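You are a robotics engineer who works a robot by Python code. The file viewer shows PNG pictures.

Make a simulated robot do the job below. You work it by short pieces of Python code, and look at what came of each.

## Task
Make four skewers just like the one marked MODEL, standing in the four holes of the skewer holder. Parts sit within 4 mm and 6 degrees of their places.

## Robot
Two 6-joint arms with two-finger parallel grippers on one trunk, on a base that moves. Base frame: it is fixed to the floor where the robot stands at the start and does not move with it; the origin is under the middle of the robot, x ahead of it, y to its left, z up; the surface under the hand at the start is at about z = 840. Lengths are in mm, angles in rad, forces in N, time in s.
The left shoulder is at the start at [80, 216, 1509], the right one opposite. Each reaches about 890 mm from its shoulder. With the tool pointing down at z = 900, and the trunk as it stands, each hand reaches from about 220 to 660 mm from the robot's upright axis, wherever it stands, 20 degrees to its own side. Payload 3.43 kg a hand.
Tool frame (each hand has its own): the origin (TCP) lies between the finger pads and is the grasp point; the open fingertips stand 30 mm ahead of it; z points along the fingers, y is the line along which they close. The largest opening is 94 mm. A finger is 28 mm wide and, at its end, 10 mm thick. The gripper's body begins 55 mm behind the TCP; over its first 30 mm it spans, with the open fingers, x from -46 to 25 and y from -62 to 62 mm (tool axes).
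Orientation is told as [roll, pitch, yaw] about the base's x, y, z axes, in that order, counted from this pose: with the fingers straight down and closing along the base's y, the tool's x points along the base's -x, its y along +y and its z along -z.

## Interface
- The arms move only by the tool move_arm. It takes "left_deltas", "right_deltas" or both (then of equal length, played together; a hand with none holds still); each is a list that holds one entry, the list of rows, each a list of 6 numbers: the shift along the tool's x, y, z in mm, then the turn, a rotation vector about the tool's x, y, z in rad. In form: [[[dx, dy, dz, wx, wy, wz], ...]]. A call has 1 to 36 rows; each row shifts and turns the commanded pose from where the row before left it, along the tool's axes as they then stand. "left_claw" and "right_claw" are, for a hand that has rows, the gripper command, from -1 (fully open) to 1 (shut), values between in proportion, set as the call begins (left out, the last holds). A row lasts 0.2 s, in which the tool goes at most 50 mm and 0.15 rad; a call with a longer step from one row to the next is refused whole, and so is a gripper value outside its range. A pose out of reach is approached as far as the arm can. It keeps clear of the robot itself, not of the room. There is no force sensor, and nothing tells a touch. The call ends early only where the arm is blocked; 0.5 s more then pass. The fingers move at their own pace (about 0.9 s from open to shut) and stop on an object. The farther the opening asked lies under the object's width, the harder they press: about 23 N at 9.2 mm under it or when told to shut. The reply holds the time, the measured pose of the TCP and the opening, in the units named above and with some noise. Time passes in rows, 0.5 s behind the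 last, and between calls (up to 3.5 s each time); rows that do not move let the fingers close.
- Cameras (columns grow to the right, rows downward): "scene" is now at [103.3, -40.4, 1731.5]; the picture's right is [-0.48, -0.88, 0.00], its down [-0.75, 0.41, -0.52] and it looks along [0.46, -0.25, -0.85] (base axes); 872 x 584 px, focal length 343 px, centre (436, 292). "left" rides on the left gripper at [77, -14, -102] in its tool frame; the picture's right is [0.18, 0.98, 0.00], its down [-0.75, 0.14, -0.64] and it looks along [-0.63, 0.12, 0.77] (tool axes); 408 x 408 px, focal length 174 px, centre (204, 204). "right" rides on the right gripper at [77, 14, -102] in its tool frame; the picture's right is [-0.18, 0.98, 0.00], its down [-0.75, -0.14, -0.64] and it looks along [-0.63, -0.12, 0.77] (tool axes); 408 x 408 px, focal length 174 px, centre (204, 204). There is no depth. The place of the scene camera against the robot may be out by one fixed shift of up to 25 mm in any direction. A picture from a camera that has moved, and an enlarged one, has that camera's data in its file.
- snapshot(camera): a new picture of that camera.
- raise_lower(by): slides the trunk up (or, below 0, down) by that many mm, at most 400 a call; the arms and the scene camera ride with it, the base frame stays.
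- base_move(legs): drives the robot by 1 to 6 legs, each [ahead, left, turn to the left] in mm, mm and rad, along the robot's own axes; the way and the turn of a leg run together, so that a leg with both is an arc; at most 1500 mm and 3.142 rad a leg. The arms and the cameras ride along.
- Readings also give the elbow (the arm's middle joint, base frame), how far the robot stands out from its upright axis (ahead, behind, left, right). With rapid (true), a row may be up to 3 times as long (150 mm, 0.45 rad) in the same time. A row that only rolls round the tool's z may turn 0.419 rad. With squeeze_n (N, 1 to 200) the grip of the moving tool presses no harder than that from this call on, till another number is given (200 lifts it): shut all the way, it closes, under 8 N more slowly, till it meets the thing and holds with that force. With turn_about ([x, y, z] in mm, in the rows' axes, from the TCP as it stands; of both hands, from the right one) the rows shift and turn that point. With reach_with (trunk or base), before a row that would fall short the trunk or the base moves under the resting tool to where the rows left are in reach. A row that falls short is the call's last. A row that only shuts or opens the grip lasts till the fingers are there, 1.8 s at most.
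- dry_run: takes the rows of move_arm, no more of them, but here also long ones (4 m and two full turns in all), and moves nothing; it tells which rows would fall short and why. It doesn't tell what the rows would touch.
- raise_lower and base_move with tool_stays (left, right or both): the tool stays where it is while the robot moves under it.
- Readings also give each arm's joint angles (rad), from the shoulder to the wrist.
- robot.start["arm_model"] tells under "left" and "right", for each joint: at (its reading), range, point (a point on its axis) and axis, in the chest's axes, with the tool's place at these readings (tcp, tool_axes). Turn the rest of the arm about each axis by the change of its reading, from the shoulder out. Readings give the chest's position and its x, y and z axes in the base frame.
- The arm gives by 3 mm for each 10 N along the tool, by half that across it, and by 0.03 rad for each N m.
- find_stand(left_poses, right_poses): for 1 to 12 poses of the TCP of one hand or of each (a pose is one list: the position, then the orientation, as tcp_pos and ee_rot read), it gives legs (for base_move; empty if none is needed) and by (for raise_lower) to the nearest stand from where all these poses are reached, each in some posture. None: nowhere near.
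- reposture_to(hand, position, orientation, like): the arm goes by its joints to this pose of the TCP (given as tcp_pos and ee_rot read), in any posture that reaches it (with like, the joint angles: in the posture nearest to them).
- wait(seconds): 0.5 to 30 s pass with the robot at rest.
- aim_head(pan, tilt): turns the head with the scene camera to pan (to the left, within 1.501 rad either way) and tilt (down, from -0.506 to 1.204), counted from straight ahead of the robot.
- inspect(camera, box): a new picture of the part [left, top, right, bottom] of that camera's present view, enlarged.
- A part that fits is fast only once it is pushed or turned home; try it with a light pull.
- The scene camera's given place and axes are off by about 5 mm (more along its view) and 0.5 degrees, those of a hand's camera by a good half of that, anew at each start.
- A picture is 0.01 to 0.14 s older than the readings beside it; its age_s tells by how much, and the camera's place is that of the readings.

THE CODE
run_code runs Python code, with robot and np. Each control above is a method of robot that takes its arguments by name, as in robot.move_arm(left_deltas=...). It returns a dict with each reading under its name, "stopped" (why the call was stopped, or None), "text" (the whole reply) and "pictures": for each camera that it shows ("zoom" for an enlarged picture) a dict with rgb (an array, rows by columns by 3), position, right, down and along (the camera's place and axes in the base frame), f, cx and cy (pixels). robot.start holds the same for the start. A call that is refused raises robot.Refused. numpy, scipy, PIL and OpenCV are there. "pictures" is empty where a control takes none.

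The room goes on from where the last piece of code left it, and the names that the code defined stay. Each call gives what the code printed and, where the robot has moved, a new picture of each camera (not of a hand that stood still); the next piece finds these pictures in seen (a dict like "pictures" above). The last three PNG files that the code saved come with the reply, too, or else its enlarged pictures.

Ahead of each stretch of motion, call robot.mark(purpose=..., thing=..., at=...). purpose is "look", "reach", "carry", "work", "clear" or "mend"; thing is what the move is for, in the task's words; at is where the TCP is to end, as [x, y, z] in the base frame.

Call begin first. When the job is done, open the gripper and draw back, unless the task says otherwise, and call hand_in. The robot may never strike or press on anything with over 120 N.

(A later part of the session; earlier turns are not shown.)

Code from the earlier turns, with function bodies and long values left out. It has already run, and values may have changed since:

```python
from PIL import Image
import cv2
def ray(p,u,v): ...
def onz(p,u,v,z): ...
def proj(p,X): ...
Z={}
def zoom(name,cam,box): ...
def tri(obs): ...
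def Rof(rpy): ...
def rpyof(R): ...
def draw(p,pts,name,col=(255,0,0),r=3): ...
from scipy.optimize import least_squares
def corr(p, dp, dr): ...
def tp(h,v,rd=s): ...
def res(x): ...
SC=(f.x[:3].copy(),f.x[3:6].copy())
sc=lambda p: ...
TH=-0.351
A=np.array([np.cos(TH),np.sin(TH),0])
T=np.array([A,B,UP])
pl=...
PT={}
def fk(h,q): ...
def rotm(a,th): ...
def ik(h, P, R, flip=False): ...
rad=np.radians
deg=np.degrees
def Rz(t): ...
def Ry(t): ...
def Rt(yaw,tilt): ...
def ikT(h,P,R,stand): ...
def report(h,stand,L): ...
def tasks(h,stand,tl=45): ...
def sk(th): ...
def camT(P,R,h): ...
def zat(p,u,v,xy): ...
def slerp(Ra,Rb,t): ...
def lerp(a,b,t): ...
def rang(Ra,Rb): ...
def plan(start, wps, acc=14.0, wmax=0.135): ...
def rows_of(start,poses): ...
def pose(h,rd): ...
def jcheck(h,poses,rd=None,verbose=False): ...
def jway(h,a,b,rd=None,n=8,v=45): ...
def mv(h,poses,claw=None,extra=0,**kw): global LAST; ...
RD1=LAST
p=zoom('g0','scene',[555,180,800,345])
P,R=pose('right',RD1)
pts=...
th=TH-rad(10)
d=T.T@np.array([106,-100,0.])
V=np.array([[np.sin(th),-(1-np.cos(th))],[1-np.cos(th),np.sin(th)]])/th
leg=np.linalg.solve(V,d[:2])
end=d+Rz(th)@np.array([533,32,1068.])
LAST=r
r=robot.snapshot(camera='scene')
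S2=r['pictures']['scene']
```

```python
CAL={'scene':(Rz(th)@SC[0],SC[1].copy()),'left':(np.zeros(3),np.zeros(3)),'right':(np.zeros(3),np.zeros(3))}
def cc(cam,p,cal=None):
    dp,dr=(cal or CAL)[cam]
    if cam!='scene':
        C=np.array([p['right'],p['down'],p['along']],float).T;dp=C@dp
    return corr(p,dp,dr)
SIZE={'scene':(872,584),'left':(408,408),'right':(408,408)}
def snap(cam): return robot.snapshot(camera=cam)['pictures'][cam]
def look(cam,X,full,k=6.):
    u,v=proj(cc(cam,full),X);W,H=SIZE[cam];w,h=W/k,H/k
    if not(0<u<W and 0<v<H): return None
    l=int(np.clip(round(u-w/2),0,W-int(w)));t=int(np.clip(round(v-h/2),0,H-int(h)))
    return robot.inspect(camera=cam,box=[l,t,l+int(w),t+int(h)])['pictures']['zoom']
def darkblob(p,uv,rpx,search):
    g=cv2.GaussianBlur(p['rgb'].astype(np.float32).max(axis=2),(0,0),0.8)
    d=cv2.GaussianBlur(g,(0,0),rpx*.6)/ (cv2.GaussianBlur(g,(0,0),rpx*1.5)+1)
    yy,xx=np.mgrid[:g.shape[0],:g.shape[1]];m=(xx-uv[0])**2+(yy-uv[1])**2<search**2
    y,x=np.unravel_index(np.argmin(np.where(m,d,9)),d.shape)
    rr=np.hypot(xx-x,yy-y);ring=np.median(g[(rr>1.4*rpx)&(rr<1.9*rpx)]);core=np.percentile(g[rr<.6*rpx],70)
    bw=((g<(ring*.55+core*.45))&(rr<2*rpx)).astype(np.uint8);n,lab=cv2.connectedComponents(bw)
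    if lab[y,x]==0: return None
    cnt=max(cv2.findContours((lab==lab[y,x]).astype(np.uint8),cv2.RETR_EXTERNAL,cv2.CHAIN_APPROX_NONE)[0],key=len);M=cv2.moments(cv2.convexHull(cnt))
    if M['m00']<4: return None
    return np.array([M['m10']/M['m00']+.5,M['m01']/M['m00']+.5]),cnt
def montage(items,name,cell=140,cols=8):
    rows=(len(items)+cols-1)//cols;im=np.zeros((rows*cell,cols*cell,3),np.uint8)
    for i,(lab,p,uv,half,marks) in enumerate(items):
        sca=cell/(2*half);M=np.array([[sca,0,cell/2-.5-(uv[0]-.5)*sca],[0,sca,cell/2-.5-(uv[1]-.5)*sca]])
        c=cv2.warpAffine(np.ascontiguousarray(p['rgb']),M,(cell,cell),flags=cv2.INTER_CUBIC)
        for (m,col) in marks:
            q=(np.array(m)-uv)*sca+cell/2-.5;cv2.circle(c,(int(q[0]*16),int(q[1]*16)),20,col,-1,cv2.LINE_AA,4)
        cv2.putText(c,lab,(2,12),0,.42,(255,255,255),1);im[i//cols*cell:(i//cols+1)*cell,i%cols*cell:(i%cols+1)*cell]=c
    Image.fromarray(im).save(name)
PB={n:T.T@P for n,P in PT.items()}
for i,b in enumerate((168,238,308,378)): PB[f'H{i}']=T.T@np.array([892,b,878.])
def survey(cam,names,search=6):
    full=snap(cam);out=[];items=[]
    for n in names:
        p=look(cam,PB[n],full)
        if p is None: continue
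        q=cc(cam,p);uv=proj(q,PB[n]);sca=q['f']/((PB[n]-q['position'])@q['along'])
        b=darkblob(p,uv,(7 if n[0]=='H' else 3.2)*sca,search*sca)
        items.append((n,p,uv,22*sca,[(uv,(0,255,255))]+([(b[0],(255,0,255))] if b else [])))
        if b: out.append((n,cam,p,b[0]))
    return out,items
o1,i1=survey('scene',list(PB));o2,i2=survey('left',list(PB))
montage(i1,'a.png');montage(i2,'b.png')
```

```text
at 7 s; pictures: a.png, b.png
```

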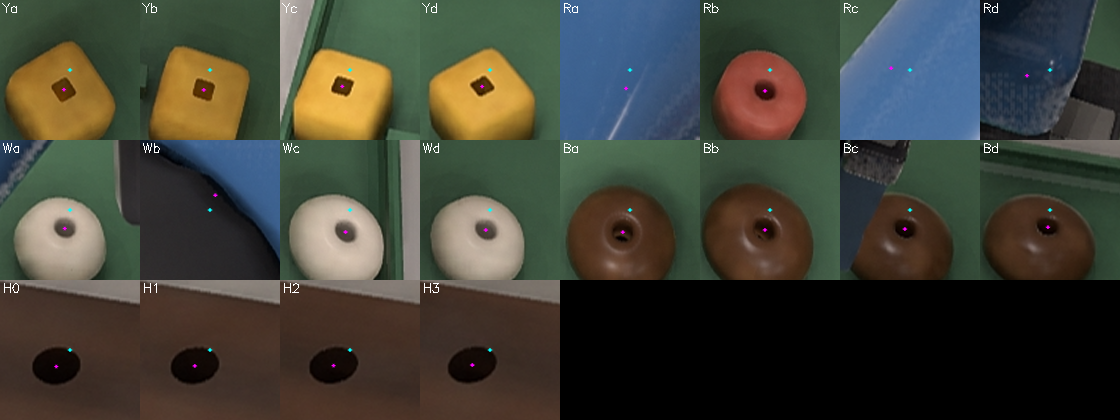

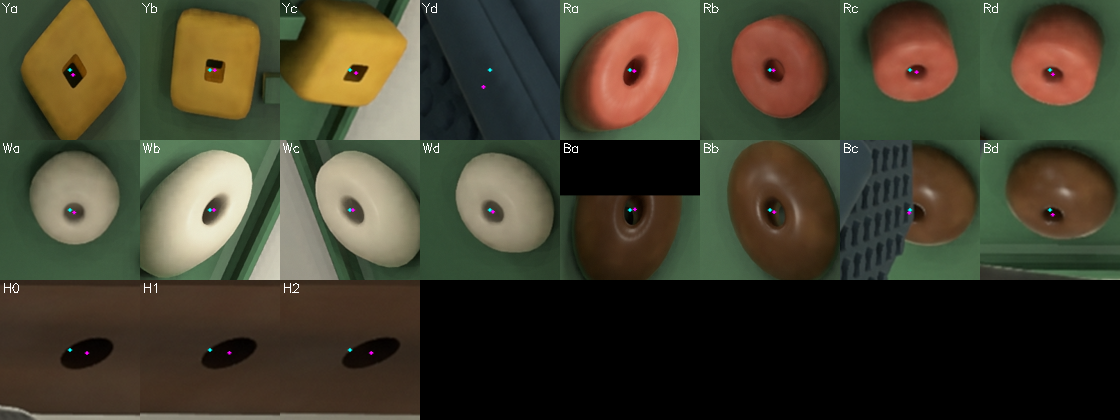

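```python
bad={'scene':['Ra','Rc','Rd','Wb'],'left':['Yd','Ba','Bc']}
OBS_A=[o for o in o1+o2 if o[0] not in bad[o[1]]]
def sk2(th):
    L=[]
    for i in(0,3):
        R=Rt(0,-th);P=np.array([682,17-45*i,862])-17*R[:,2]
        L+= [(f'sk{i}',P,R),(f'sk{i}+15',P+[0,0,15],R),(f'sk{i}+50',P+[0,0,50],Rt(0,-th+10))]
    for i in(0,3):
        R=Rt(0,90-th);P=np.array([892,168+70*i,940])-17*R[:,2]
        L+=[(f'h{i}lo',P,R),(f'h{i}hi',P+[0,0,45],R)]
    return L
for zc in(1390,1410):
  for th_ in(20,):
    print(zc,th_);report('left',(110,-97,-9.8,zc),sk2(th_))
```

```text
1390 20
sk0      [   1.   32.   60.    3. -111.   10.] elb [ 444.   67. 1101.] reach 57 lim 4
sk0+15   [   1.   31.   63.    3. -114.   10.] elb [ 443.   67. 1100.] reach 65 lim 1
sk0+50   [   0.   26.   80.    2. -116.   10.] elb [ 412.   70. 1079.] reach 115 lim -1
sk3      [ -13.   41.   44.    8. -103.   23.] elb [ 469.    1. 1139.] reach 25 lim 12
sk3+15   [ -13.   40.   48.    8. -106.   23.] elb [ 466.    3. 1136.] reach 32 lim 9
sk3+50   [ -14.   32.   69.    4. -110.   25.] elb [ 432.   11. 1104.] reach 80 lim 5
h0lo     [ 18.  18.  72.  22. -21. -23.] elb [ 369.  123. 1056.] reach 89 lim 70
h0hi     [ 18.  17.  80.  16. -29. -17.] elb [ 367.  122. 1055.] reach 116 lim 67
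h3lo     [ 41.  33.  47.  68. -32. -76.] elb [ 421.  220. 1106.] reach 31 lim 45
h3hi     [ 41.  31.  59.  55. -36. -60.] elb [ 411.  214. 1098.] reach 56 lim 57
1410 20
sk0      [   1.   32.   55.    3. -107.    9.] elb [ 446.   67. 1123.] reach 47 lim 8
sk0+15   [   1.   32.   59.    3. -110.   10.] elb [ 444.   67. 1121.] reach 54 lim 5
sk0+50   [   0.   25.   77.    2. -112.   10.] elb [ 410.   71. 1098.] reach 106 lim 3
sk3      [-13.  42.  37.   8. -98.  22.] elb [ 476.   -2. 1168.] reach 15 lim 17
sk3+15   [ -13.   41.   42.    8. -102.   23.] elb [ 471.    1. 1161.] reach 23 lim 13
sk3+50   [ -14.   32.   65.    4. -107.   25.] elb [ 431.   11. 1124.] reach 71 lim 8
h0lo     [ 18.  18.  67.  27. -17. -28.] elb [ 373.  123. 1078.] reach 76 lim 65
h0hi     [ 18.  17.  77.  18. -25. -19.] elb [ 367.  123. 1075.] reach 104 lim 70
h3lo     [ 41.  35.  40.  76. -30. -86.] elb [ 429.  225. 1134.] reach 20 lim 38
h3hi     [ 41.  31.  54.  60. -34. -66.] elb [ 414.  216. 1120.] reach 45 lim 52
at 7 s; pictures: none, as the robot has not moved
```

```python
r=robot.raise_lower(by=-109);LAST=r;print(r['text'])
CMD={h:pose(h,r) for h in('left','right')}
o1,i1=survey('scene',list(PB),9);o2,i2=survey('left',list(PB));o3,i3=survey('right',list(PB),9)
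montage(i1,'a.png');montage(i2,'b.png')
if i3: montage(i3,'c.png')
```

```text
t: 9.1
left_tcp_pos: [546.5, -368.9, 959.7]
left_ee_rot: [0.0, -0.001, -0.521]
left_opening: 94.0
left_joint angles: [-0.384, 0.415, 0.0, 1.531, 0.0, -1.946, 0.384]
left_elbow: [354.7, -125.0, 1081.5]
right_tcp_pos: [469.2, -429.5, 1345.4]
right_ee_rot: [-0.001, -1.114, 0.529]
right_opening: 94.0
right_joint angles: [0.009, 0.627, 0.0, 2.372, 1.0, -1.951, -0.134]
right_elbow: [236.7, -478.3, 1127.9]
trunk travel left (down, up): [-731.0, 109.0]
robot x, y, heading: [64.9, -132.1, -0.521]
stands out: [584.0, 408.0, 338.0, 338.0]
chest position: [67.2, -130.9, 1399.7]
chest axes: [[0.8674, -0.4975, -0.0001], [0.4975, 0.8674, -0.0001], [0.0002, 0.0, 1.0]]
head pan, tilt: [0.38, 0.878]
at 9 s; pictures: scene, right, left, a.png, b.png, c.png
```

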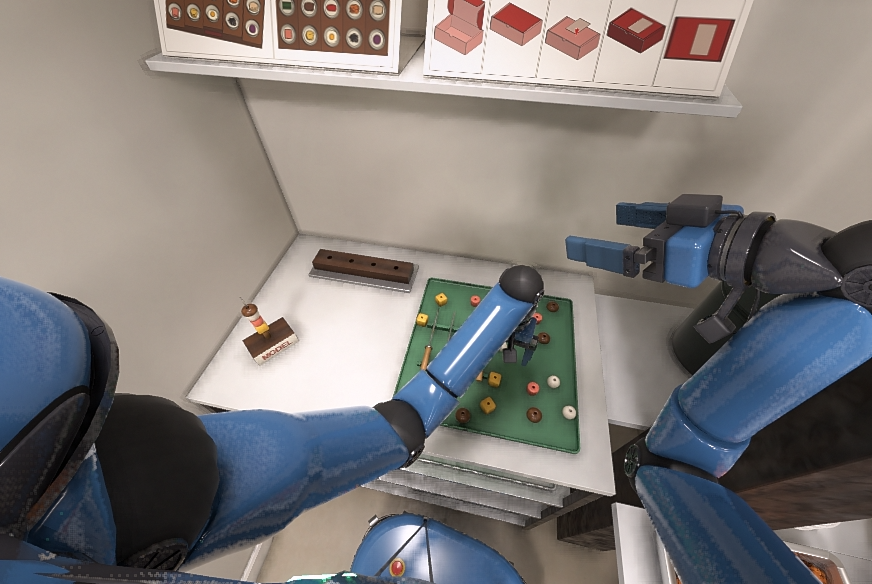

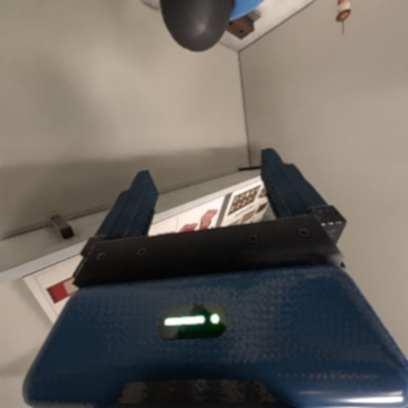

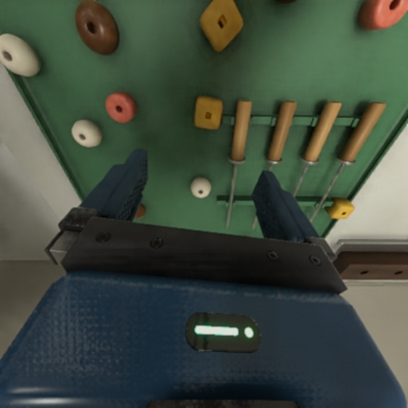

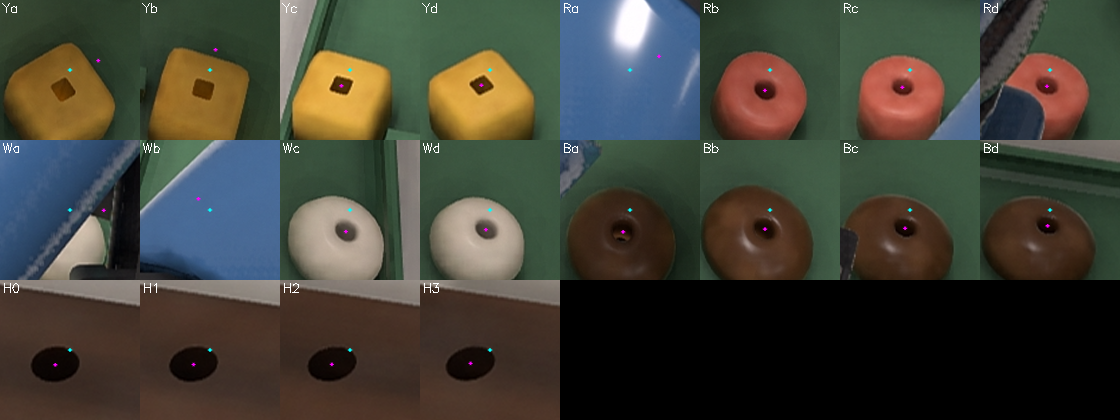

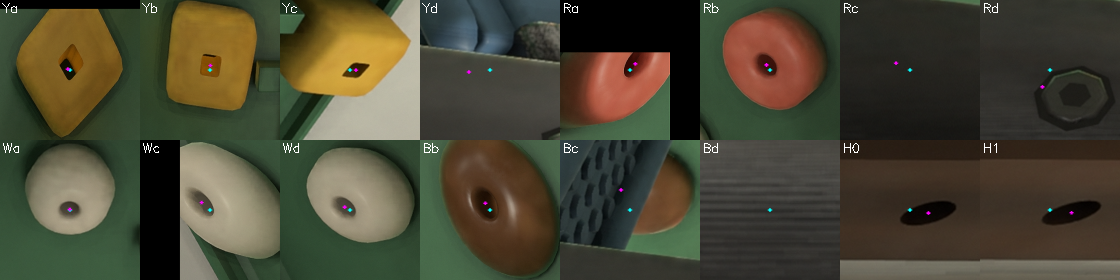

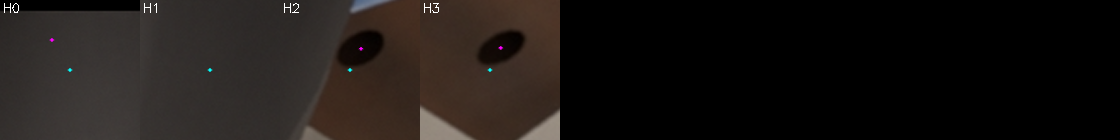

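```python
bad={'scene':['Ya','Yb','Ra','Wa','Wb'],'left':['Yd','Ra','Rc','Rd','Bc','Bd'],'right':['H0','H1']}
OBS_B=[o for o in o1+o2+o3 if o[0] not in bad[o[1]]]
RD2=LAST;fl=snap('left');ims=[]
for sg in(-1,1):
    X=tp('left',[0,47*sg,28],RD2);p=look('left',X,fl);Z[f'lf{sg}']=p
    im=cv2.resize(np.clip(p['rgb'].astype(float)*1.8,0,255).astype(np.uint8),None,fx=1.5,fy=1.5,interpolation=cv2.INTER_CUBIC)
    for x in(-14,14):
        uv=proj(cc('left',p),tp('left',[x,47*sg,30],RD2));print(sg,x,uv*1.5);cv2.circle(im,(int(uv[0]*1.5),int(uv[1]*1.5)),3,(255,0,0),1)
    ims.append(im)
Image.fromarray(np.hstack(ims)).save('a.png')
p=zoom('g2','scene',[555,190,685,277]);Image.fromarray(p['rgb']).save('b.png')
```

```text
-1 -14 [310.06 420.35]
-1 14 [305.93 152.95]
1 -14 [249.86 407.1 ]
1 14 [353.2  176.22]
g2 (584, 872, 3) 2299.0 -798.2 684.4
at 9 s; pictures: a.png, b.png
```

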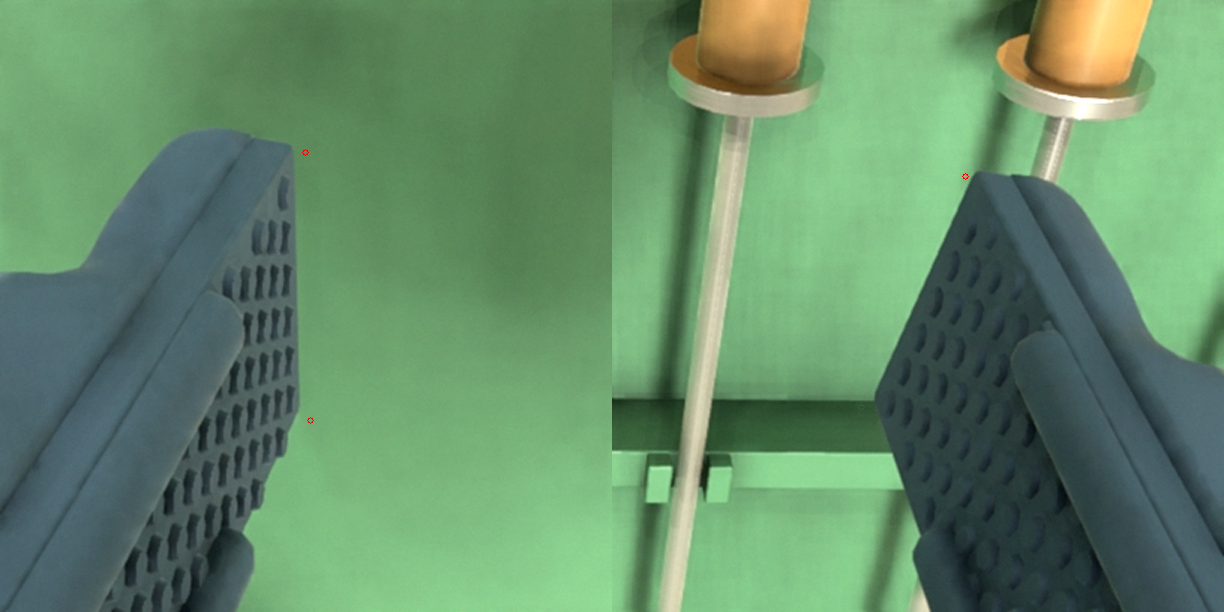

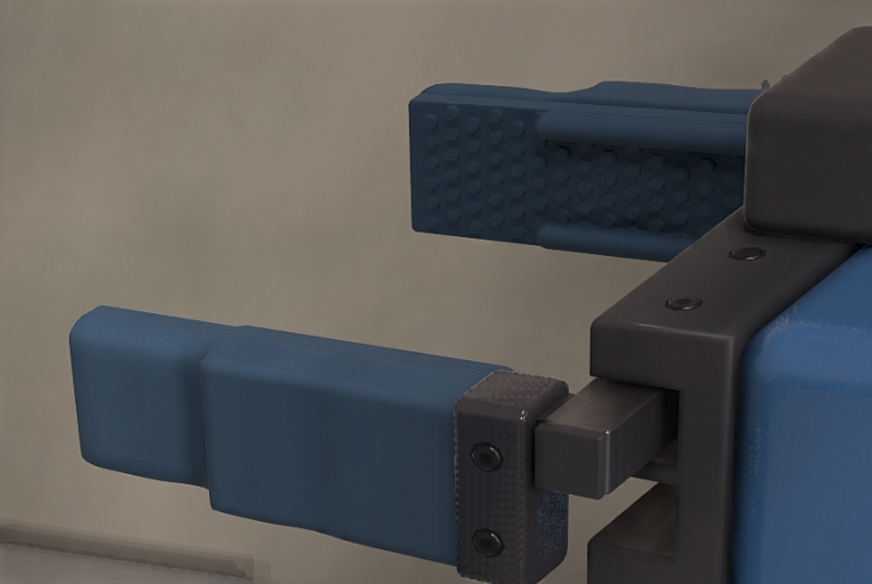

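```python
FIX=[('left',Z['lf-1'],tp('left',[14,-48,30],RD2),np.array([293,144])/1.5,3.),('left',Z['lf-1'],tp('left',[-14,-48,30],RD2),np.array([300,413])/1.5,3.),
('left',Z['lf1'],tp('left',[14,48,30],RD2),np.array([363,169])/1.5,3.),('left',Z['lf1'],tp('left',[-14,48,30],RD2),np.array([262,399])/1.5,3.),
('scene',Z['g2'],tp('right',[-14,-48,30],RD2),np.array([408,99.]),4.),('scene',Z['g2'],tp('right',[14,-48,30],RD2),np.array([412,231.]),4.),
('scene',Z['g2'],tp('right',[-14,48,30],RD2),np.array([99,304.]),4.)]
VIEWS=[('A',OBS_A),('B',OBS_B)]
def bundle(VIEWS,FIX,show=True,sig=None):
    global CAL
    sig=sig or {}
    names=sorted({o[0] for _,ob in VIEWS for o in ob});kinds=sorted({n[0] for n in names});cams=['scene','left','right']
    grp=sorted({(g,o[1]) for g,ob in VIEWS for o in ob})
    def unpack(x):
        cal={c:(x[6*i:6*i+3],x[6*i+3:6*i+6]*1e-3) for i,c in enumerate(cams)};k=18
        zk=dict(zip(kinds,x[k:k+len(kinds)]));k+=len(kinds)
        pts={n:np.r_[x[k+2*i:k+2*i+2],zk[n[0]]] for i,n in enumerate(names)};k+=2*len(names)
        off={g:x[k+6*i:k+6*i+6] for i,g in enumerate(grp)};return cal,pts,off
    def res(x,lab=False):
        cal,pts,off=unpack(x);out=[];L=[]
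        for g,ob in VIEWS:
            for n,cam,p,uv in ob:
                o=off[(g,cam)];q=corr(cc(cam,p,cal),o[:3],o[3:]*1e-3);sca=q['f']/((pts[n]-q['position'])@q['along'])
                e=(proj(q,pts[n])-uv)/sca;out+=list(e/0.3);L.append((g,n,cam,e.round(2)))
        for cam,p,X,uv,sg in FIX: e=(proj(cc(cam,p,cal),X)-uv);out+=list(e/sg);L.append(('fix',cam,e.round(1)))
        out+=list(x[:3]/15)+list(x[3:6]/6)+list(x[6:9]/2)+list(x[9:12]/4)+list(x[12:15]/2)+list(x[15:18]/4)
        for g in grp: k=sig.get(g[0],1);out+=list(off[g][:3]/(.2*k))+list(off[g][3:]/(.6*k))
        return L if lab else np.array(out)
    x0=np.r_[np.concatenate([np.r_[CAL[c][0],CAL[c][1]*1e3] for c in cams]),[np.mean([PB[n][2] for n in names if n[0]==k]) for k in kinds],np.concatenate([PB[n][:2] for n in names]),np.zeros(6*len(grp))]
    f=least_squares(res,x0,loss='soft_l1',f_scale=1.5);cal,pts,off=unpack(f.x);CAL={c:(a.copy(),b.copy()) for c,(a,b) in cal.items()};PB.update(pts)
    sd=np.sqrt(np.diag(np.linalg.inv(f.jac.T@f.jac)))
    if show:
        print('cost',f.cost,'n',len(f.fun))
        for i,c in enumerate(cams): print(c,f.x[6*i:6*i+6],'sd',sd[6*i:6*i+6])
        print('z',dict(zip(kinds,f.x[18:18+len(kinds)].round(2))),sd[18:18+len(kinds)])
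        for i,n in enumerate(names): print(n,T@PB[n],sd[18+len(kinds)+2*i:20+len(kinds)+2*i])
        print([l for l in res(f.x,True) if l[0]=='fix' or np.abs(l[3]).max()>.5]);print(off)
bundle(VIEWS,FIX,sig={'A':3})
```

```text
cost 11.356711065101388 n 180
scene [ -1.93  -8.92 -13.61  -8.02  -0.92   2.76] sd [2.03 1.98 1.11 2.23 2.31 2.32]
left [ 0.18  1.11  0.18  2.7  -1.61  0.92] sd [0.41 0.46 0.63 2.63 2.3  2.2 ]
right [-0.22  0.86  0.38 -5.03 -0.18  0.92] sd [1.75 2.03 1.88 2.46 3.12 3.06]
z {'B': np.float64(861.77), 'H': np.float64(880.9), 'R': np.float64(866.94), 'W': np.float64(869.39), 'Y': np.float64(870.67)} [1.18 1.39 1.27 1.08 1.12]
Ba [509.79 -94.7  861.77] [0.62 0.57]
Bb [ 544.05 -251.58  861.77] [0.52 0.61]
Bc [ 752.12 -269.08  861.77] [0.94 0.86]
Bd [ 861.22 -292.55  861.77] [1.32 1.18]
H0 [888.55 168.05 880.9 ] [1.62 1.09]
H1 [888.53 237.92 880.9 ] [1.72 1.24]
H2 [888.53 307.78 880.9 ] [1.84 1.41]
H3 [888.7  377.63 880.9 ] [1.97 1.58]
Ra [528.85 -18.25 866.94] [0.68 0.79]
Rb [ 602.19 -244.57  866.94] [0.51 0.62]
Rc [831.42 -77.71 866.94] [1.31 0.7 ]
Rd [ 806.   -247.89  866.94] [1.11 0.95]
Wa [ 702.15 -162.24  869.39] [0.74 0.48]
Wb [523.23  38.54 869.39] [0.79 0.89]
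Wc [ 562.75 -325.8   869.39] [0.6  0.74]
Wd [ 629.77 -291.84  869.39] [0.58 0.68]
Ya [ 541.32 -146.81  870.67] [0.5  0.49]
Yb [ 606.32 -154.9   870.67] [0.5  0.43]
Yc [737.75  52.72 870.67] [1.04 0.69]
Yd [816.07  16.65 870.67] [1.22 0.73]
[('B', 'Ya', 'left', array([ 0.31, -0.52])), ('fix', 'left', array([ 0.9, -0.7])), ('fix', 'left', array([ 0.1, -0.6])), ('fix', 'left', array([0.7, 0.4])), ('fix', 'left', array([-1.2,  1.8])), ('fix', 'scene', array([ 1. , -0.1])), ('fix', 'scene', array([0.6, 0.7])), ('fix', 'scene', array([ 0.2, -0.2]))]
{('A', 'left'): array([-1.34, -0.62,  0.22,  0.84, -0.42, -0.54]), ('A', 'scene'): array([ 0.01, -0.04, -0.03, -0.07, -0.39, -0.01]), ('B', 'left'): array([ 0.07,  0.04, -0.02,  0.  , -0.01,  0.02]), ('B', 'right'): array([ 0.  , -0.  ,  0.01, -0.09, -0.  ,  0.02]), ('B', 'scene'): array([ 0.01,  0.02, -0.  , -0.04, -0.08, -0.01])}
at 9 s; pictures: none, as the robot has not moved
```

```python
def up(p,k=2,gain=1.): return cv2.resize(np.clip(p['rgb'].astype(float)*gain,0,255).astype(np.uint8),None,fx=k,fy=k,interpolation=cv2.INTER_CUBIC)
# re-fit the first head pose on the now known holes
ob=[(Z[z],u,v,PB[n]) for n,(z,u,v) in pl.items() if z[0]=='t']+[(Z['h0'],u,v,PB[n]) for n,(u,v) in dict(H2=(326,261),H1=(476,243),H0=(624,226)).items()]
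g=least_squares(lambda x:np.r_[np.concatenate([proj(corr(p,x[:3],x[3:]*1e-3),X)-[u+.5,v+.5] for p,u,v,X in ob]),(x[:3]-SC[0])/5,(x[3:]-CAL['scene'][1]*1e3)/2],np.r_[SC[0],SC[1]*1e3]);print(g.x,np.abs(g.fun).max())
SC=(g.x[:3],g.x[3:]*1e-3)
a=look('left',T.T@np.array([755,-118,864]),fl,5);b=look('left',T.T@np.array([615,-125,864]),fl,4);Z['k1']=a;Z['k2']=b
Image.fromarray(up(a,2,1.3)).save('a.png');Image.fromarray(up(b,2,1.3)).save('b.png')
Image.fromarray(up(Z['t0'],3)[450:1750,1150:2050]).save('c.png')
```

```text
[ -3.59 -11.58 -13.92  -8.34  -2.13   2.63] 1.1649344860062456
at 9 s; pictures: a.png, b.png, c.png
```

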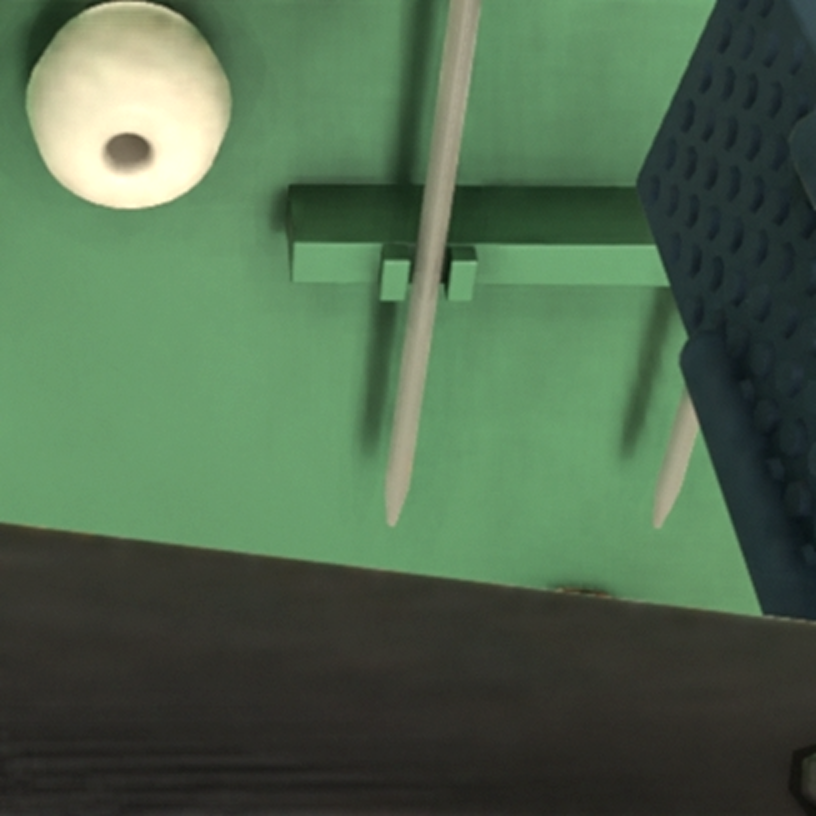

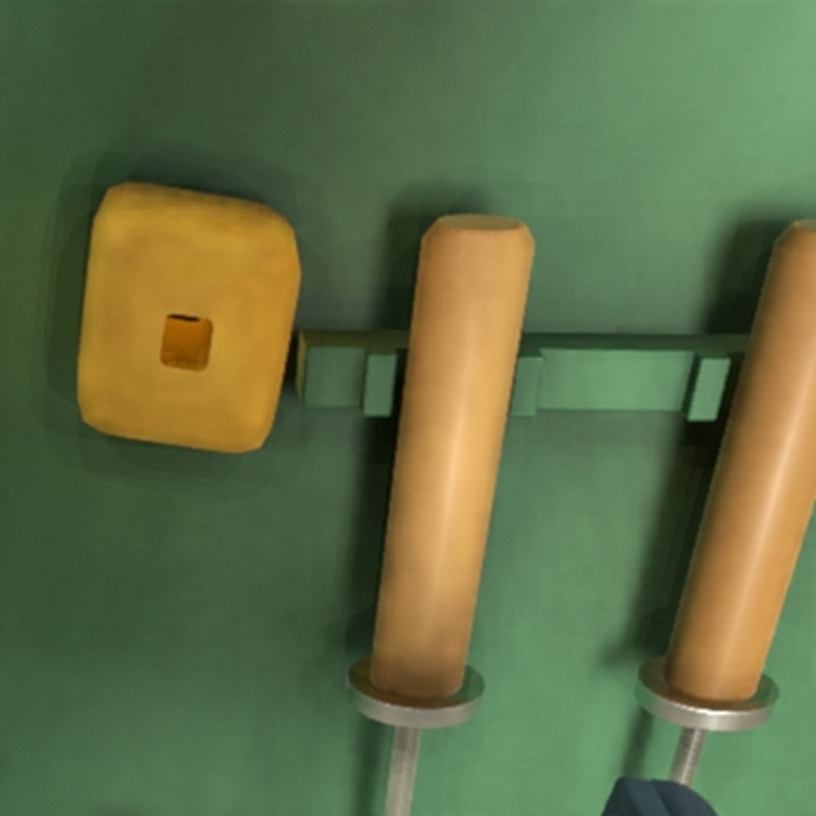

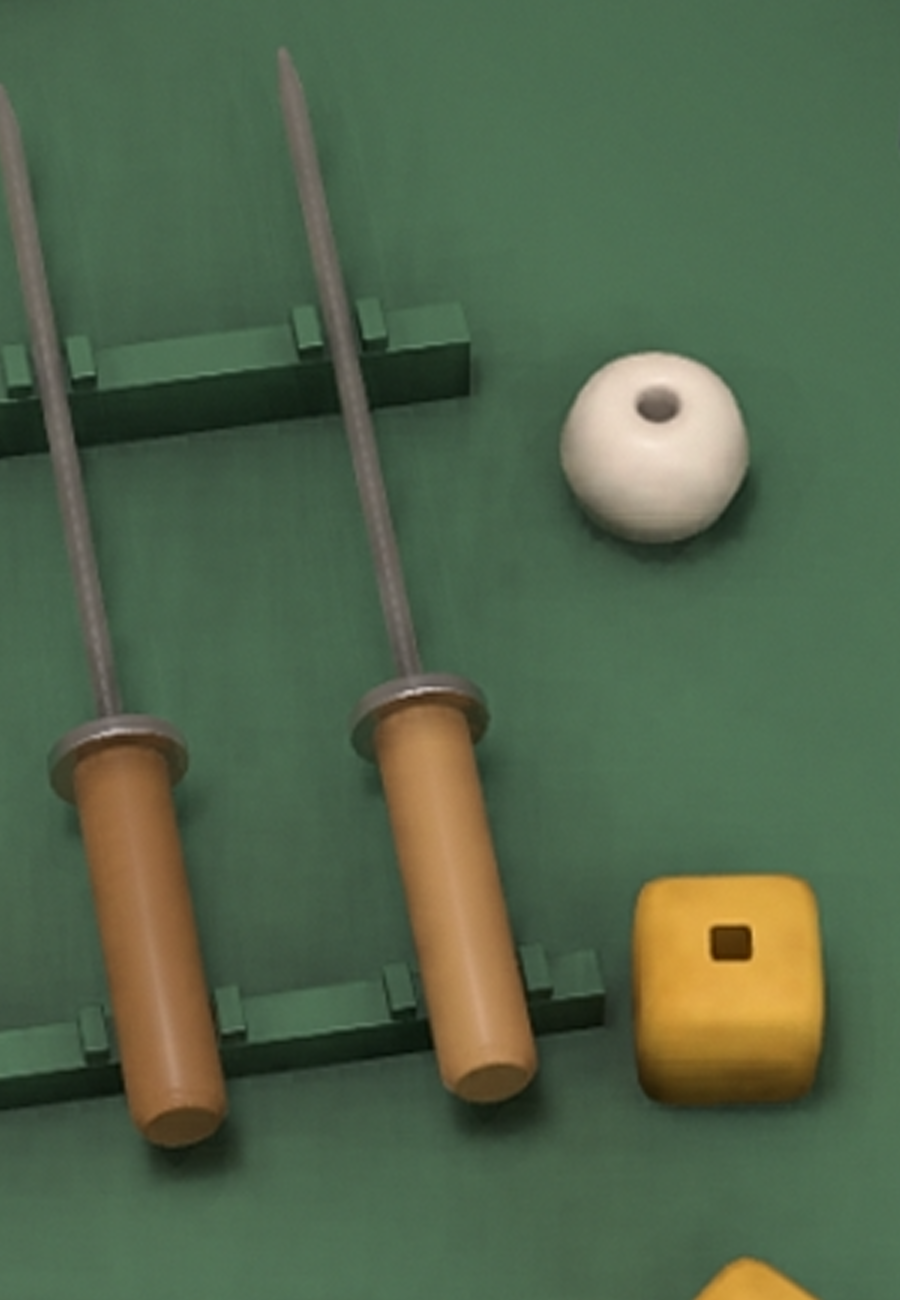

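```python
t0=sc(Z['t0']);k1=cc('left',Z['k1']);k2=cc('left',Z['k2'])
c2=lambda x,y:(t0,(x+1150)/3,(y+450)/3)
for n,l in dict(tip=[c2(283,47),(k1,393/2,527/2)],rackbot=[c2(469,394),(k1,289/2,185/2)],racktop=[c2(470,342),(k1,290/2,241/2)],racktopfar=[c2(461,303),(k1,293/2,281/2)],
 rack2bot=[c2(604,1024),(k2,300/2,331/2)],rack2top=[c2(604,993),(k2,308/2,347/2)],rack2far=[c2(597,951),(k2,303/2,406/2)],hend=[c2(491,1081),(k2,479/2,221/2)],guard=[c2(420,718),(k2,416/2,685/2)]).items():
    X,e=tri(l);print(n,T@X,np.round(e,2))
zs=863
for n,(p,u,v) in dict(gl=(k2,346,685),gr=(k2,485,685),hl=(k2,396,460),hr=(k2,500,460),rl=(k2,389,770),rr=(k2,416,770),tip2=(k1,658,529)).items(): print(n,T@onz(p,u/2,v/2,zs))
for u,v in [(416,707),(416,728)]: print('guard top rim',T@onz(k2,u/2,v/2,zs+10))
for u,v in [(160,344),(212,344),(186,315),(186,370)]: print('hole',T@onz(k2,u/2,v/2,870.7))
for u,v in [(84,300),(296,310),(200,192),(170,444)]: print('cube',T@onz(k2,u/2,v/2,868))
```

```text
tip [ 783.61 -117.71  863.13] [0.05 0.05]
rackbot [ 725.82 -137.78  844.92] [0.1 0.1]
racktop [ 727.89 -138.07  855.98] [0.07 0.07]
racktopfar [ 733.04 -137.49  859.25] [0.06 0.06]
rack2bot [ 610.23 -138.15  846.22] [0.12 0.12]
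rack2top [ 610.21 -137.79  855.25] [0.11 0.11]
rack2far [ 617.77 -137.97  854.84] [0.09 0.09]
hend [ 593.9  -118.29  862.66] [0.3 0.3]
guard [ 655.3  -118.18  864.31] [0.35 0.35]
gl [ 655.71 -128.81  863.  ]
gr [ 655.4  -107.52  863.  ]
hl [ 622.47 -125.33  863.  ]
hr [ 622.26 -110.99  863.  ]
rl [ 670.12 -120.44  863.  ]
rr [ 670.06 -116.12  863.  ]
tip2 [783.62 -72.99 863.  ]
guard top rim [ 654.35 -119.7   873.  ]
guard top rim [ 657.71 -119.24  873.  ]
hole [ 606.51 -158.21  870.7 ]
hole [ 606.42 -151.65  870.7 ]
hole [ 603.16 -155.03  870.7 ]
hole [ 609.5  -154.84  870.7 ]
cube [ 602.2  -167.83  868.  ]
cube [ 602.96 -141.1   868.  ]
cube [ 590.32 -153.67  868.  ]
cube [ 619.34 -156.64  868.  ]
at 9 s; pictures: none, as the robot has not moved
```

```python
def W(P,R,v=45,b=0): return (T.T@np.array(P,float),T.T@R,v,b)   # table-frame waypoint
claw=lambda w:1-2*w/94
def Tp(h='left',rd=None):
    P,R=pose(h,rd or LAST);return T@P,T@R
SKB=[16.9,-28.1,-73.1,-118.1];GA=678.1
def skpose(i):
    R=Rt(0,-20);return np.array([GA,SKB[i],863.])-19.5*R[:,2],R
P,R=skpose(3)
pp=plan(CMD['left'],[W(P+[-4,0,42],Rt(0,-14),16,22),W(P,R,10)]);jcheck('left',pp,verbose=True)
d=robot.dry_run(left_deltas=[rows_of(CMD['left'],pp)])['text'];print(d)
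if d.startswith('every'):
    robot.mark(purpose='reach',thing='first skewer',at=pp[-1][0].tolist())
    r=mv('left',pp,claw(22))
    fl=snap('left');p=look('left',T.T@np.array([668,-118,863]),fl,3.5);Z['k3']=p
    draw(cc('left',p),[T.T@np.array([a,-118.1,863]) for a in(594,654.5,657.6,678,700)],'a.png',r=2)
    Image.open('a.png').resize((816,816),Image.BICUBIC).save('a.png')
```

```text
[ 643. -156.  957.] [ -21.   24.   86.    0. -111.   22.] elb [ 380.    4. 1085.] 136 4
[ 649. -149.  951.] [ -20.   26.   83.    1. -111.   23.] elb [ 389.    5. 1090.] 125 4
[ 656. -143.  946.] [ -19.   27.   79.    2. -111.   23.] elb [ 398.    5. 1094.] 113 4
[ 662. -136.  940.] [ -17.   29.   76.    3. -111.   24.] elb [ 407.    6. 1100.] 101 4
[ 669. -130.  934.] [ -16.   30.   72.    4. -111.   24.] elb [ 417.    7. 1106.] 89 4
[ 675. -124.  928.] [ -15.   32.   67.    5. -111.   24.] elb [ 427.    7. 1112.] 77 4
[ 680. -120.  919.] [ -14.   34.   62.    6. -109.   24.] elb [ 437.    7. 1120.] 63 6
[ 682. -118.  908.] [ -13.   36.   57.    7. -108.   24.] elb [ 445.    6. 1127.] 51 7
[ 683. -118.  897.] [ -13.   37.   52.    7. -106.   24.] elb [ 453.    4. 1134.] 40 9
[ 684. -118.  888.] [ -13.   39.   47.    7. -103.   23.] elb [ 461.    1. 1142.] 30 12
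[ 685. -118.  881.] [ -13.   41.   43.    8. -102.   23.] elb [ 467.   -0. 1148.] 23 13
  11 rows, min reach margin 23, min joint margin 3.5, max joint step 5
every row is in reach
t=11.8 stopped=None tcpT=[ 684.3 -118.8  879.9] err=[-0.5 -0.7 -1.4] rot err(mrad)=[-2.  4. -0.] open=22.1 chest=[67.5, -131.3, 1399.6]
at 12 s; pictures: scene, left, a.png
```

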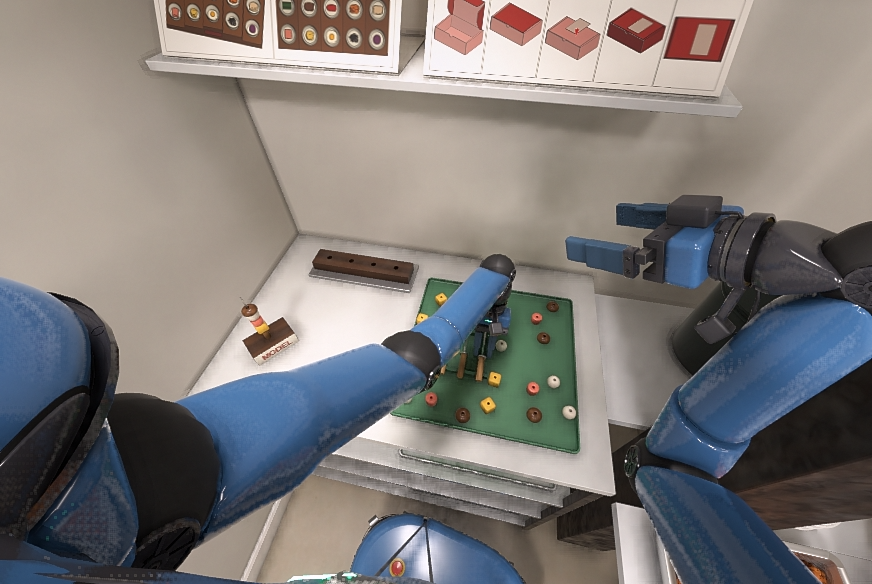

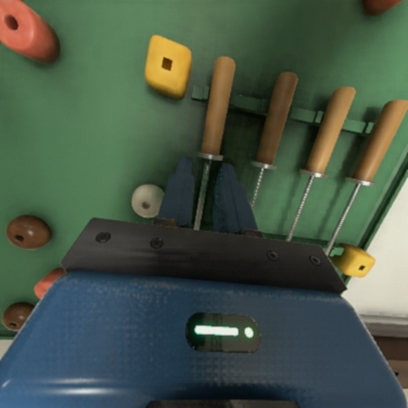

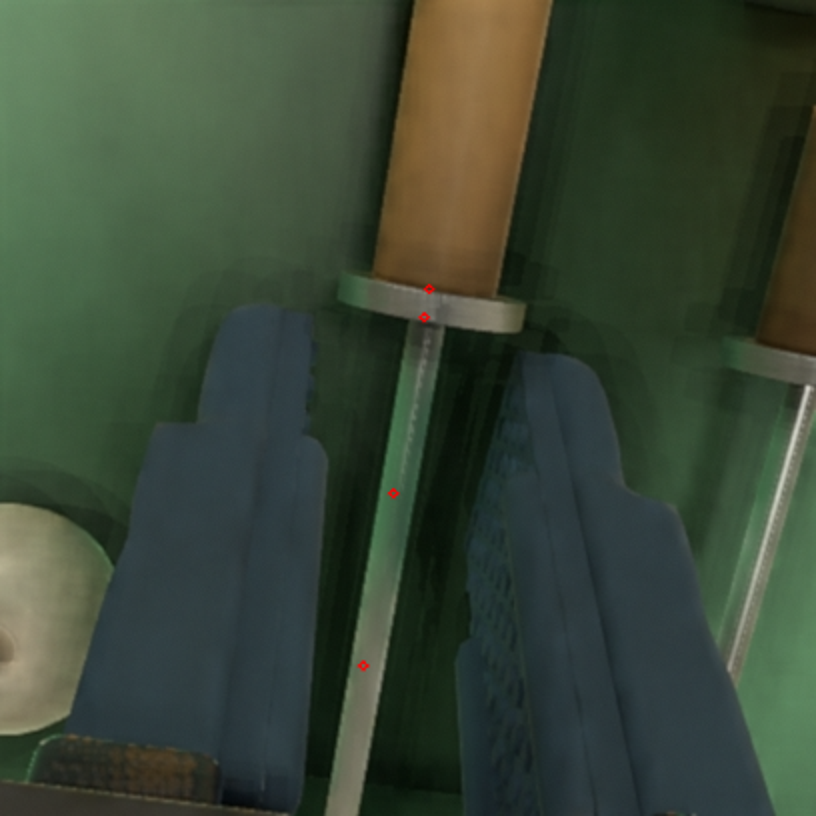

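```python
o2,i2=survey('left',['Yb','Yc','Wa','Rb','Bc','Bd'],4);o1,i1=survey('scene',list(PB),4);montage(i2+i1,'b.png')
r=mv('left',[],1.0,extra=1)
RG=LAST;fl=snap('left');Z['k4']=look('left',T.T@np.array([630,-118,863]),fl,2.8)
def skewer_pts(end,d):
    return [end+d*t for t in(0,60.5,63.6,84,110)]
draw(cc('left',Z['k4']),skewer_pts(T.T@np.array([594,-118.3,863]),A),'a.png',r=2);Image.open('a.png').resize((816,816),Image.BICUBIC).save('a.png')
```

```text
t=12.5 stopped=None tcpT=[ 684.5 -118.8  879.6] err=[-0.3 -0.7 -1.7] rot err(mrad)=[-2.  4. -0.] open=2.7 chest=[67.3, -131.2, 1399.6]
at 13 s; pictures: scene, left, b.png, a.png
```

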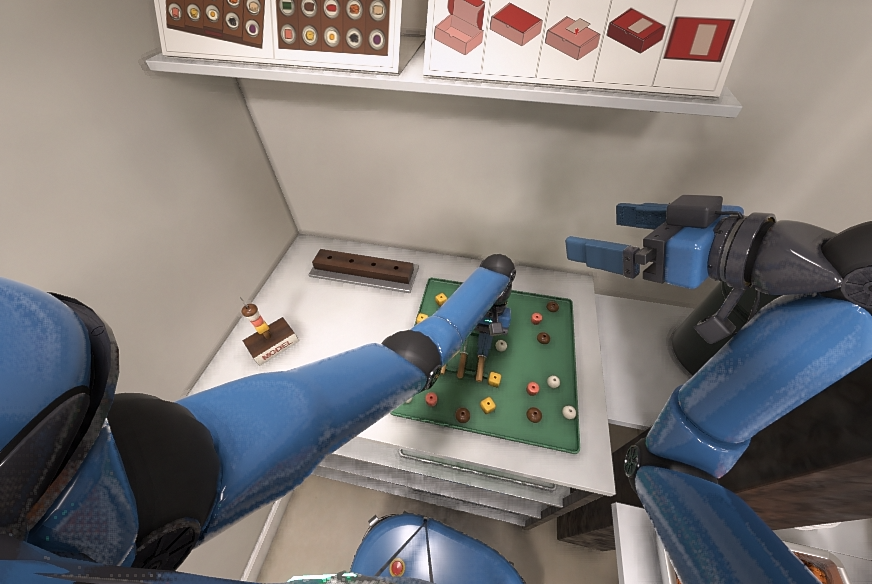

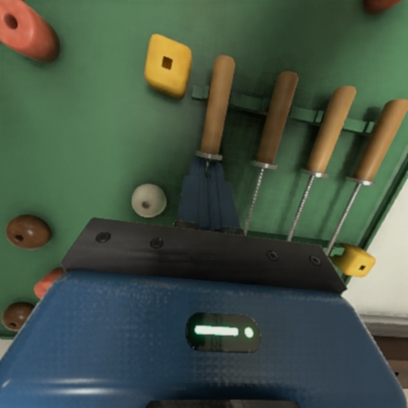

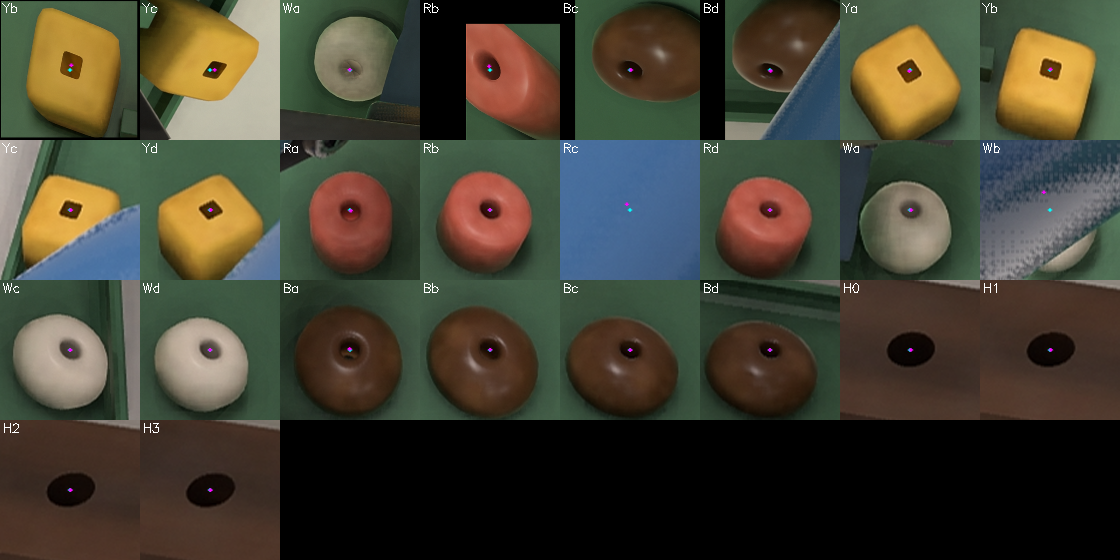

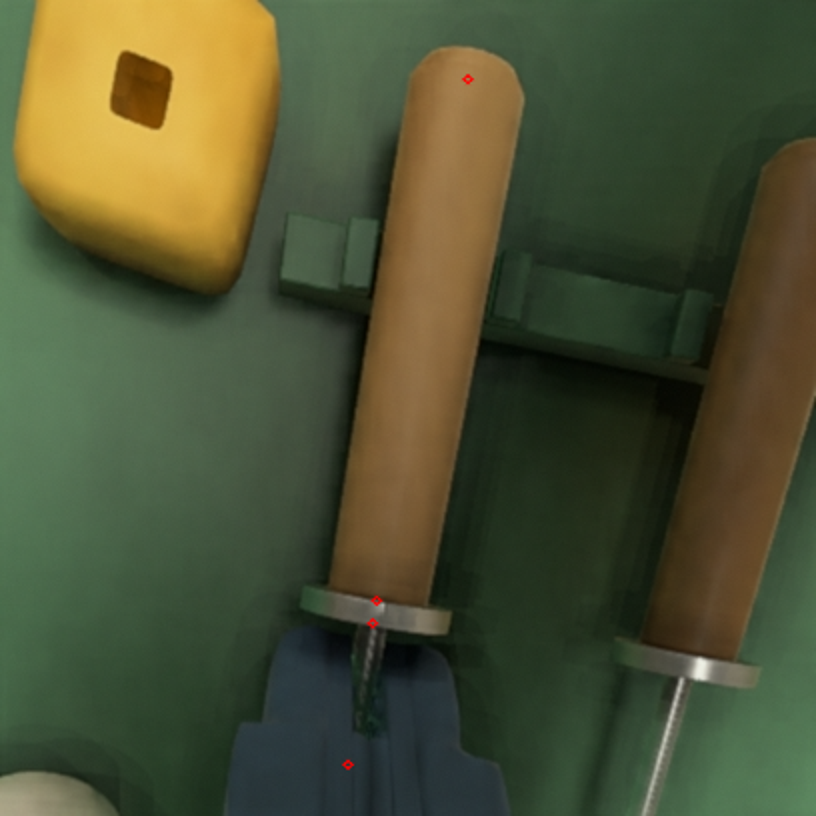

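```python
bad={'scene':['Rc','Wb'],'left':['Rb']}
VIEWS.append(('C',[o for o in o1+o2 if o[0] not in bad[o[1]]]))
Pg,Rg=Tp(rd=RG)
SK=dict(end=Rg.T@(np.array([594,-118.8,863])-Pg),d=Rg.T@np.array([1.,0,0]));SK['end'][1]=0;SK['d'][1]=0;print(SK)
def sk_place(i,zend,off=(0,0)):
    tilt=deg(np.arctan2(-SK['d'][0],-SK['d'][2]));R=Rt(0,tilt);H=T@PB[f'H{i}']
    return np.array([H[0]+off[0],H[1]+off[1],zend])-R@SK['end'],R
def sk_carry(i):
    P0,R0_=T@CMD['left'][0],T@CMD['left'][1];P,R=sk_place(i,893)
    return plan(CMD['left'],[W(P0+[0,0,26],Rt(0,-17),16,14),W([715,P0[1]+45,985],Rt(0,22),45,70),W(P+[-25,-35,18],R,45,40),W(P,R,22)])
pp=sk_carry(3);jcheck('left',pp,verbose=True)
print('handle end z',[round((T@(P+R@SK['end']))[2]) for P,R in pp])
d=robot.dry_run(left_deltas=[rows_of(CMD['left'],pp)])['text'];print(d)
```

```text
{'end': array([79.16,  0.  , 46.86]), 'd': array([-0.94,  0.  , -0.35])}
[ 685. -118.  888.] [ -13.   39.   46.    7. -103.   23.] elb [ 462.    1. 1143.] 29 12
[ 685. -117.  905.] [ -13.   37.   55.    7. -107.   24.] elb [ 450.    5. 1131.] 46 8
[ 689. -112.  918.] [ -13.   33.   64.    5. -108.   24.] elb [ 435.   11. 1117.] 67 7
[ 695. -104.  932.] [ -13.   29.   74.    2. -107.   23.] elb [ 417.   19. 1102.] 94 8
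[700. -95. 947.] [ -13.   26.   82.   -1. -105.   22.] elb [ 400.   26. 1090.] 121 10
[706. -86. 962.] [ -13.   23.   89.   -4. -102.   21.] elb [ 384.   32. 1080.] 147 13
[714. -71. 975.] [-12.  20.  95.  -7. -98.  20.] elb [ 368.   42. 1071.] 170 17
[726. -38. 985.] [ -9.  16. 100.  -8. -92.  16.] elb [ 352.   56. 1062.] 190 23
[739.   3. 988.] [ -3.  14. 103.  -7. -86.  12.] elb [ 341.   72. 1056.] 201 29
[752.  45. 990.] [  2.  12. 104.  -4. -80.   7.] elb [ 333.   84. 1053.] 204 35
[766.  86. 991.] [  8.  11. 103.  -1. -74.   2.] elb [ 328.   96. 1051.] 203 41
[779. 127. 993.] [ 14.  11. 102.   3. -68.  -4.] elb [ 327.  106. 1051.] 196 45
[792. 169. 995.] [ 19.  11.  99.   8. -61. -10.] elb [ 329.  117. 1052.] 185 48
[805. 210. 996.] [ 25.  13.  95.  15. -55. -17.] elb [ 335.  129. 1054.] 169 52
[818. 251. 998.] [ 30.  15.  90.  23. -49. -26.] elb [ 344.  143. 1059.] 149 57
[831. 293. 999.] [ 34.  18.  83.  33. -44. -36.] elb [ 357.  160. 1066.] 124 64
[845. 331. 999.] [ 38.  22.  74.  43. -40. -47.] elb [ 373.  180. 1077.] 97 69
[859. 357. 993.] [ 40.  26.  65.  52. -37. -57.] elb [ 391.  197. 1092.] 71 63
[869. 373. 986.] [ 41.  30.  58.  57. -35. -63.] elb [ 406.  209. 1104.] 53 56
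[872. 378. 983.] [ 41.  31.  56.  58. -35. -65.] elb [ 411.  214. 1109.] 47 54
  20 rows, min reach margin 29, min joint margin 7.3, max joint step 11
handle end z [870, 883, 888, 892, 896, 902, 906, 909, 907, 906, 904, 904, 904, 905, 906, 908, 908, 902, 896, 893]
every row is in reach
at 13 s; pictures: scene
```

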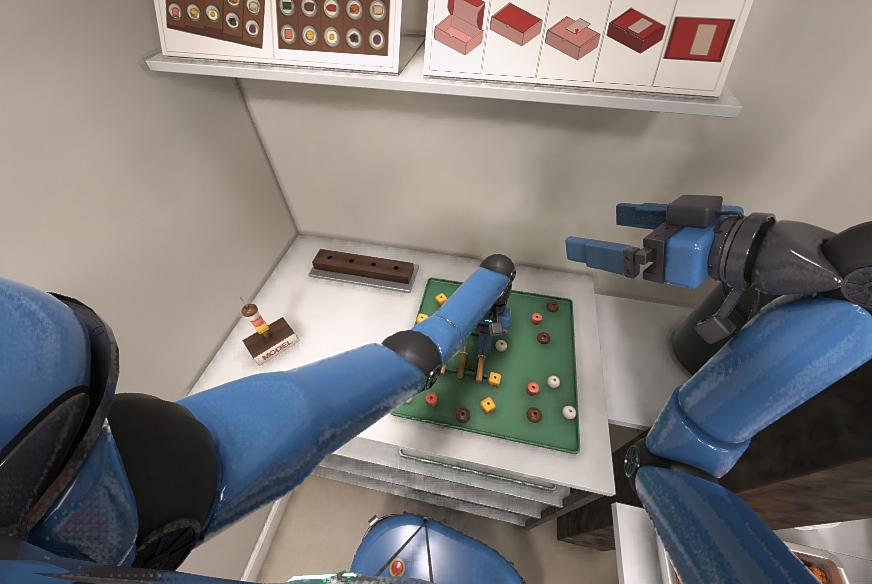

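```python
m1=cc('scene',Z['m1']);m0=corr(Z['m0'],*SC)
X,e=tri([(m1,264,107),(m0,556,64)]);print('model tip',T@X,e, T@onz(m1,264,107,1043.5))
print([T@onz(m1,u,v,881) for u,v in[(259,372),(521,208),(604,321),(337,494)]])
MODEL=T@onz(m1,264,107,1043.5)
def segd(p,a,b):
    t=np.clip((p-a)@(b-a)/((b-a)@(b-a)),0,1);return np.linalg.norm(p-a-t*(b-a))
def armpts(P,R,h='left'):
    C=np.array(LAST['chest axes']).T;o=np.array(LAST['chest position']);q,E,mg=ik(h,C.T@(P-o),C.T@R);return T@(C@E+o),T@(P-205*R[:,2])
def modelclear(poses):
    return min(min(segd(np.r_[MODEL[:2],z],*armpts(P,R))-rr-45 for z,rr in((1043,2),(1020,2),(997,18))) for P,R in poses)
Pl,Rl=sk_place(3,853);mc=modelclear(pp+[W(Pl,Rl)[:2]]);print('clearance',mc)
if mc>18:
    robot.mark(purpose='carry',thing='first skewer to the skewer holder',at=(T.T@Pl).tolist())
    r=mv('left',pp)
    fl=snap('left');Pm,Rm=pose('left',LAST);E=Pm+Rm@SK['end'];D=Rm@SK['d']
    Z['k5']=look('left',E+D*20,fl,2.8);draw(cc('left',Z['k5']),skewer_pts(E,D)+[PB['H3']],'a.png',r=2);Image.open('a.png').resize((816,816),Image.BICUBIC).save('a.png')
```

```text
model tip [ 589.12  410.83 1048.38] [1.8588488861022547, 1.8588488861021923] [ 593.42  416.22 1043.5 ]
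[array([569.41, 474.84, 881.  ]), array([656.65, 411.06, 881.  ]), array([616.7, 356.8, 881. ]), array([530.31, 421.05, 881.  ])]
clearance 21.986129639555642
t=16.9 stopped=None tcpT=[870.8 377.5 982.7] err=[-1.3 -0.1 -0.8] rot err(mrad)=[ 3. -0.  4.] open=2.7 chest=[67.3, -131.0, 1399.6]
at 17 s; pictures: scene, left, a.png
```

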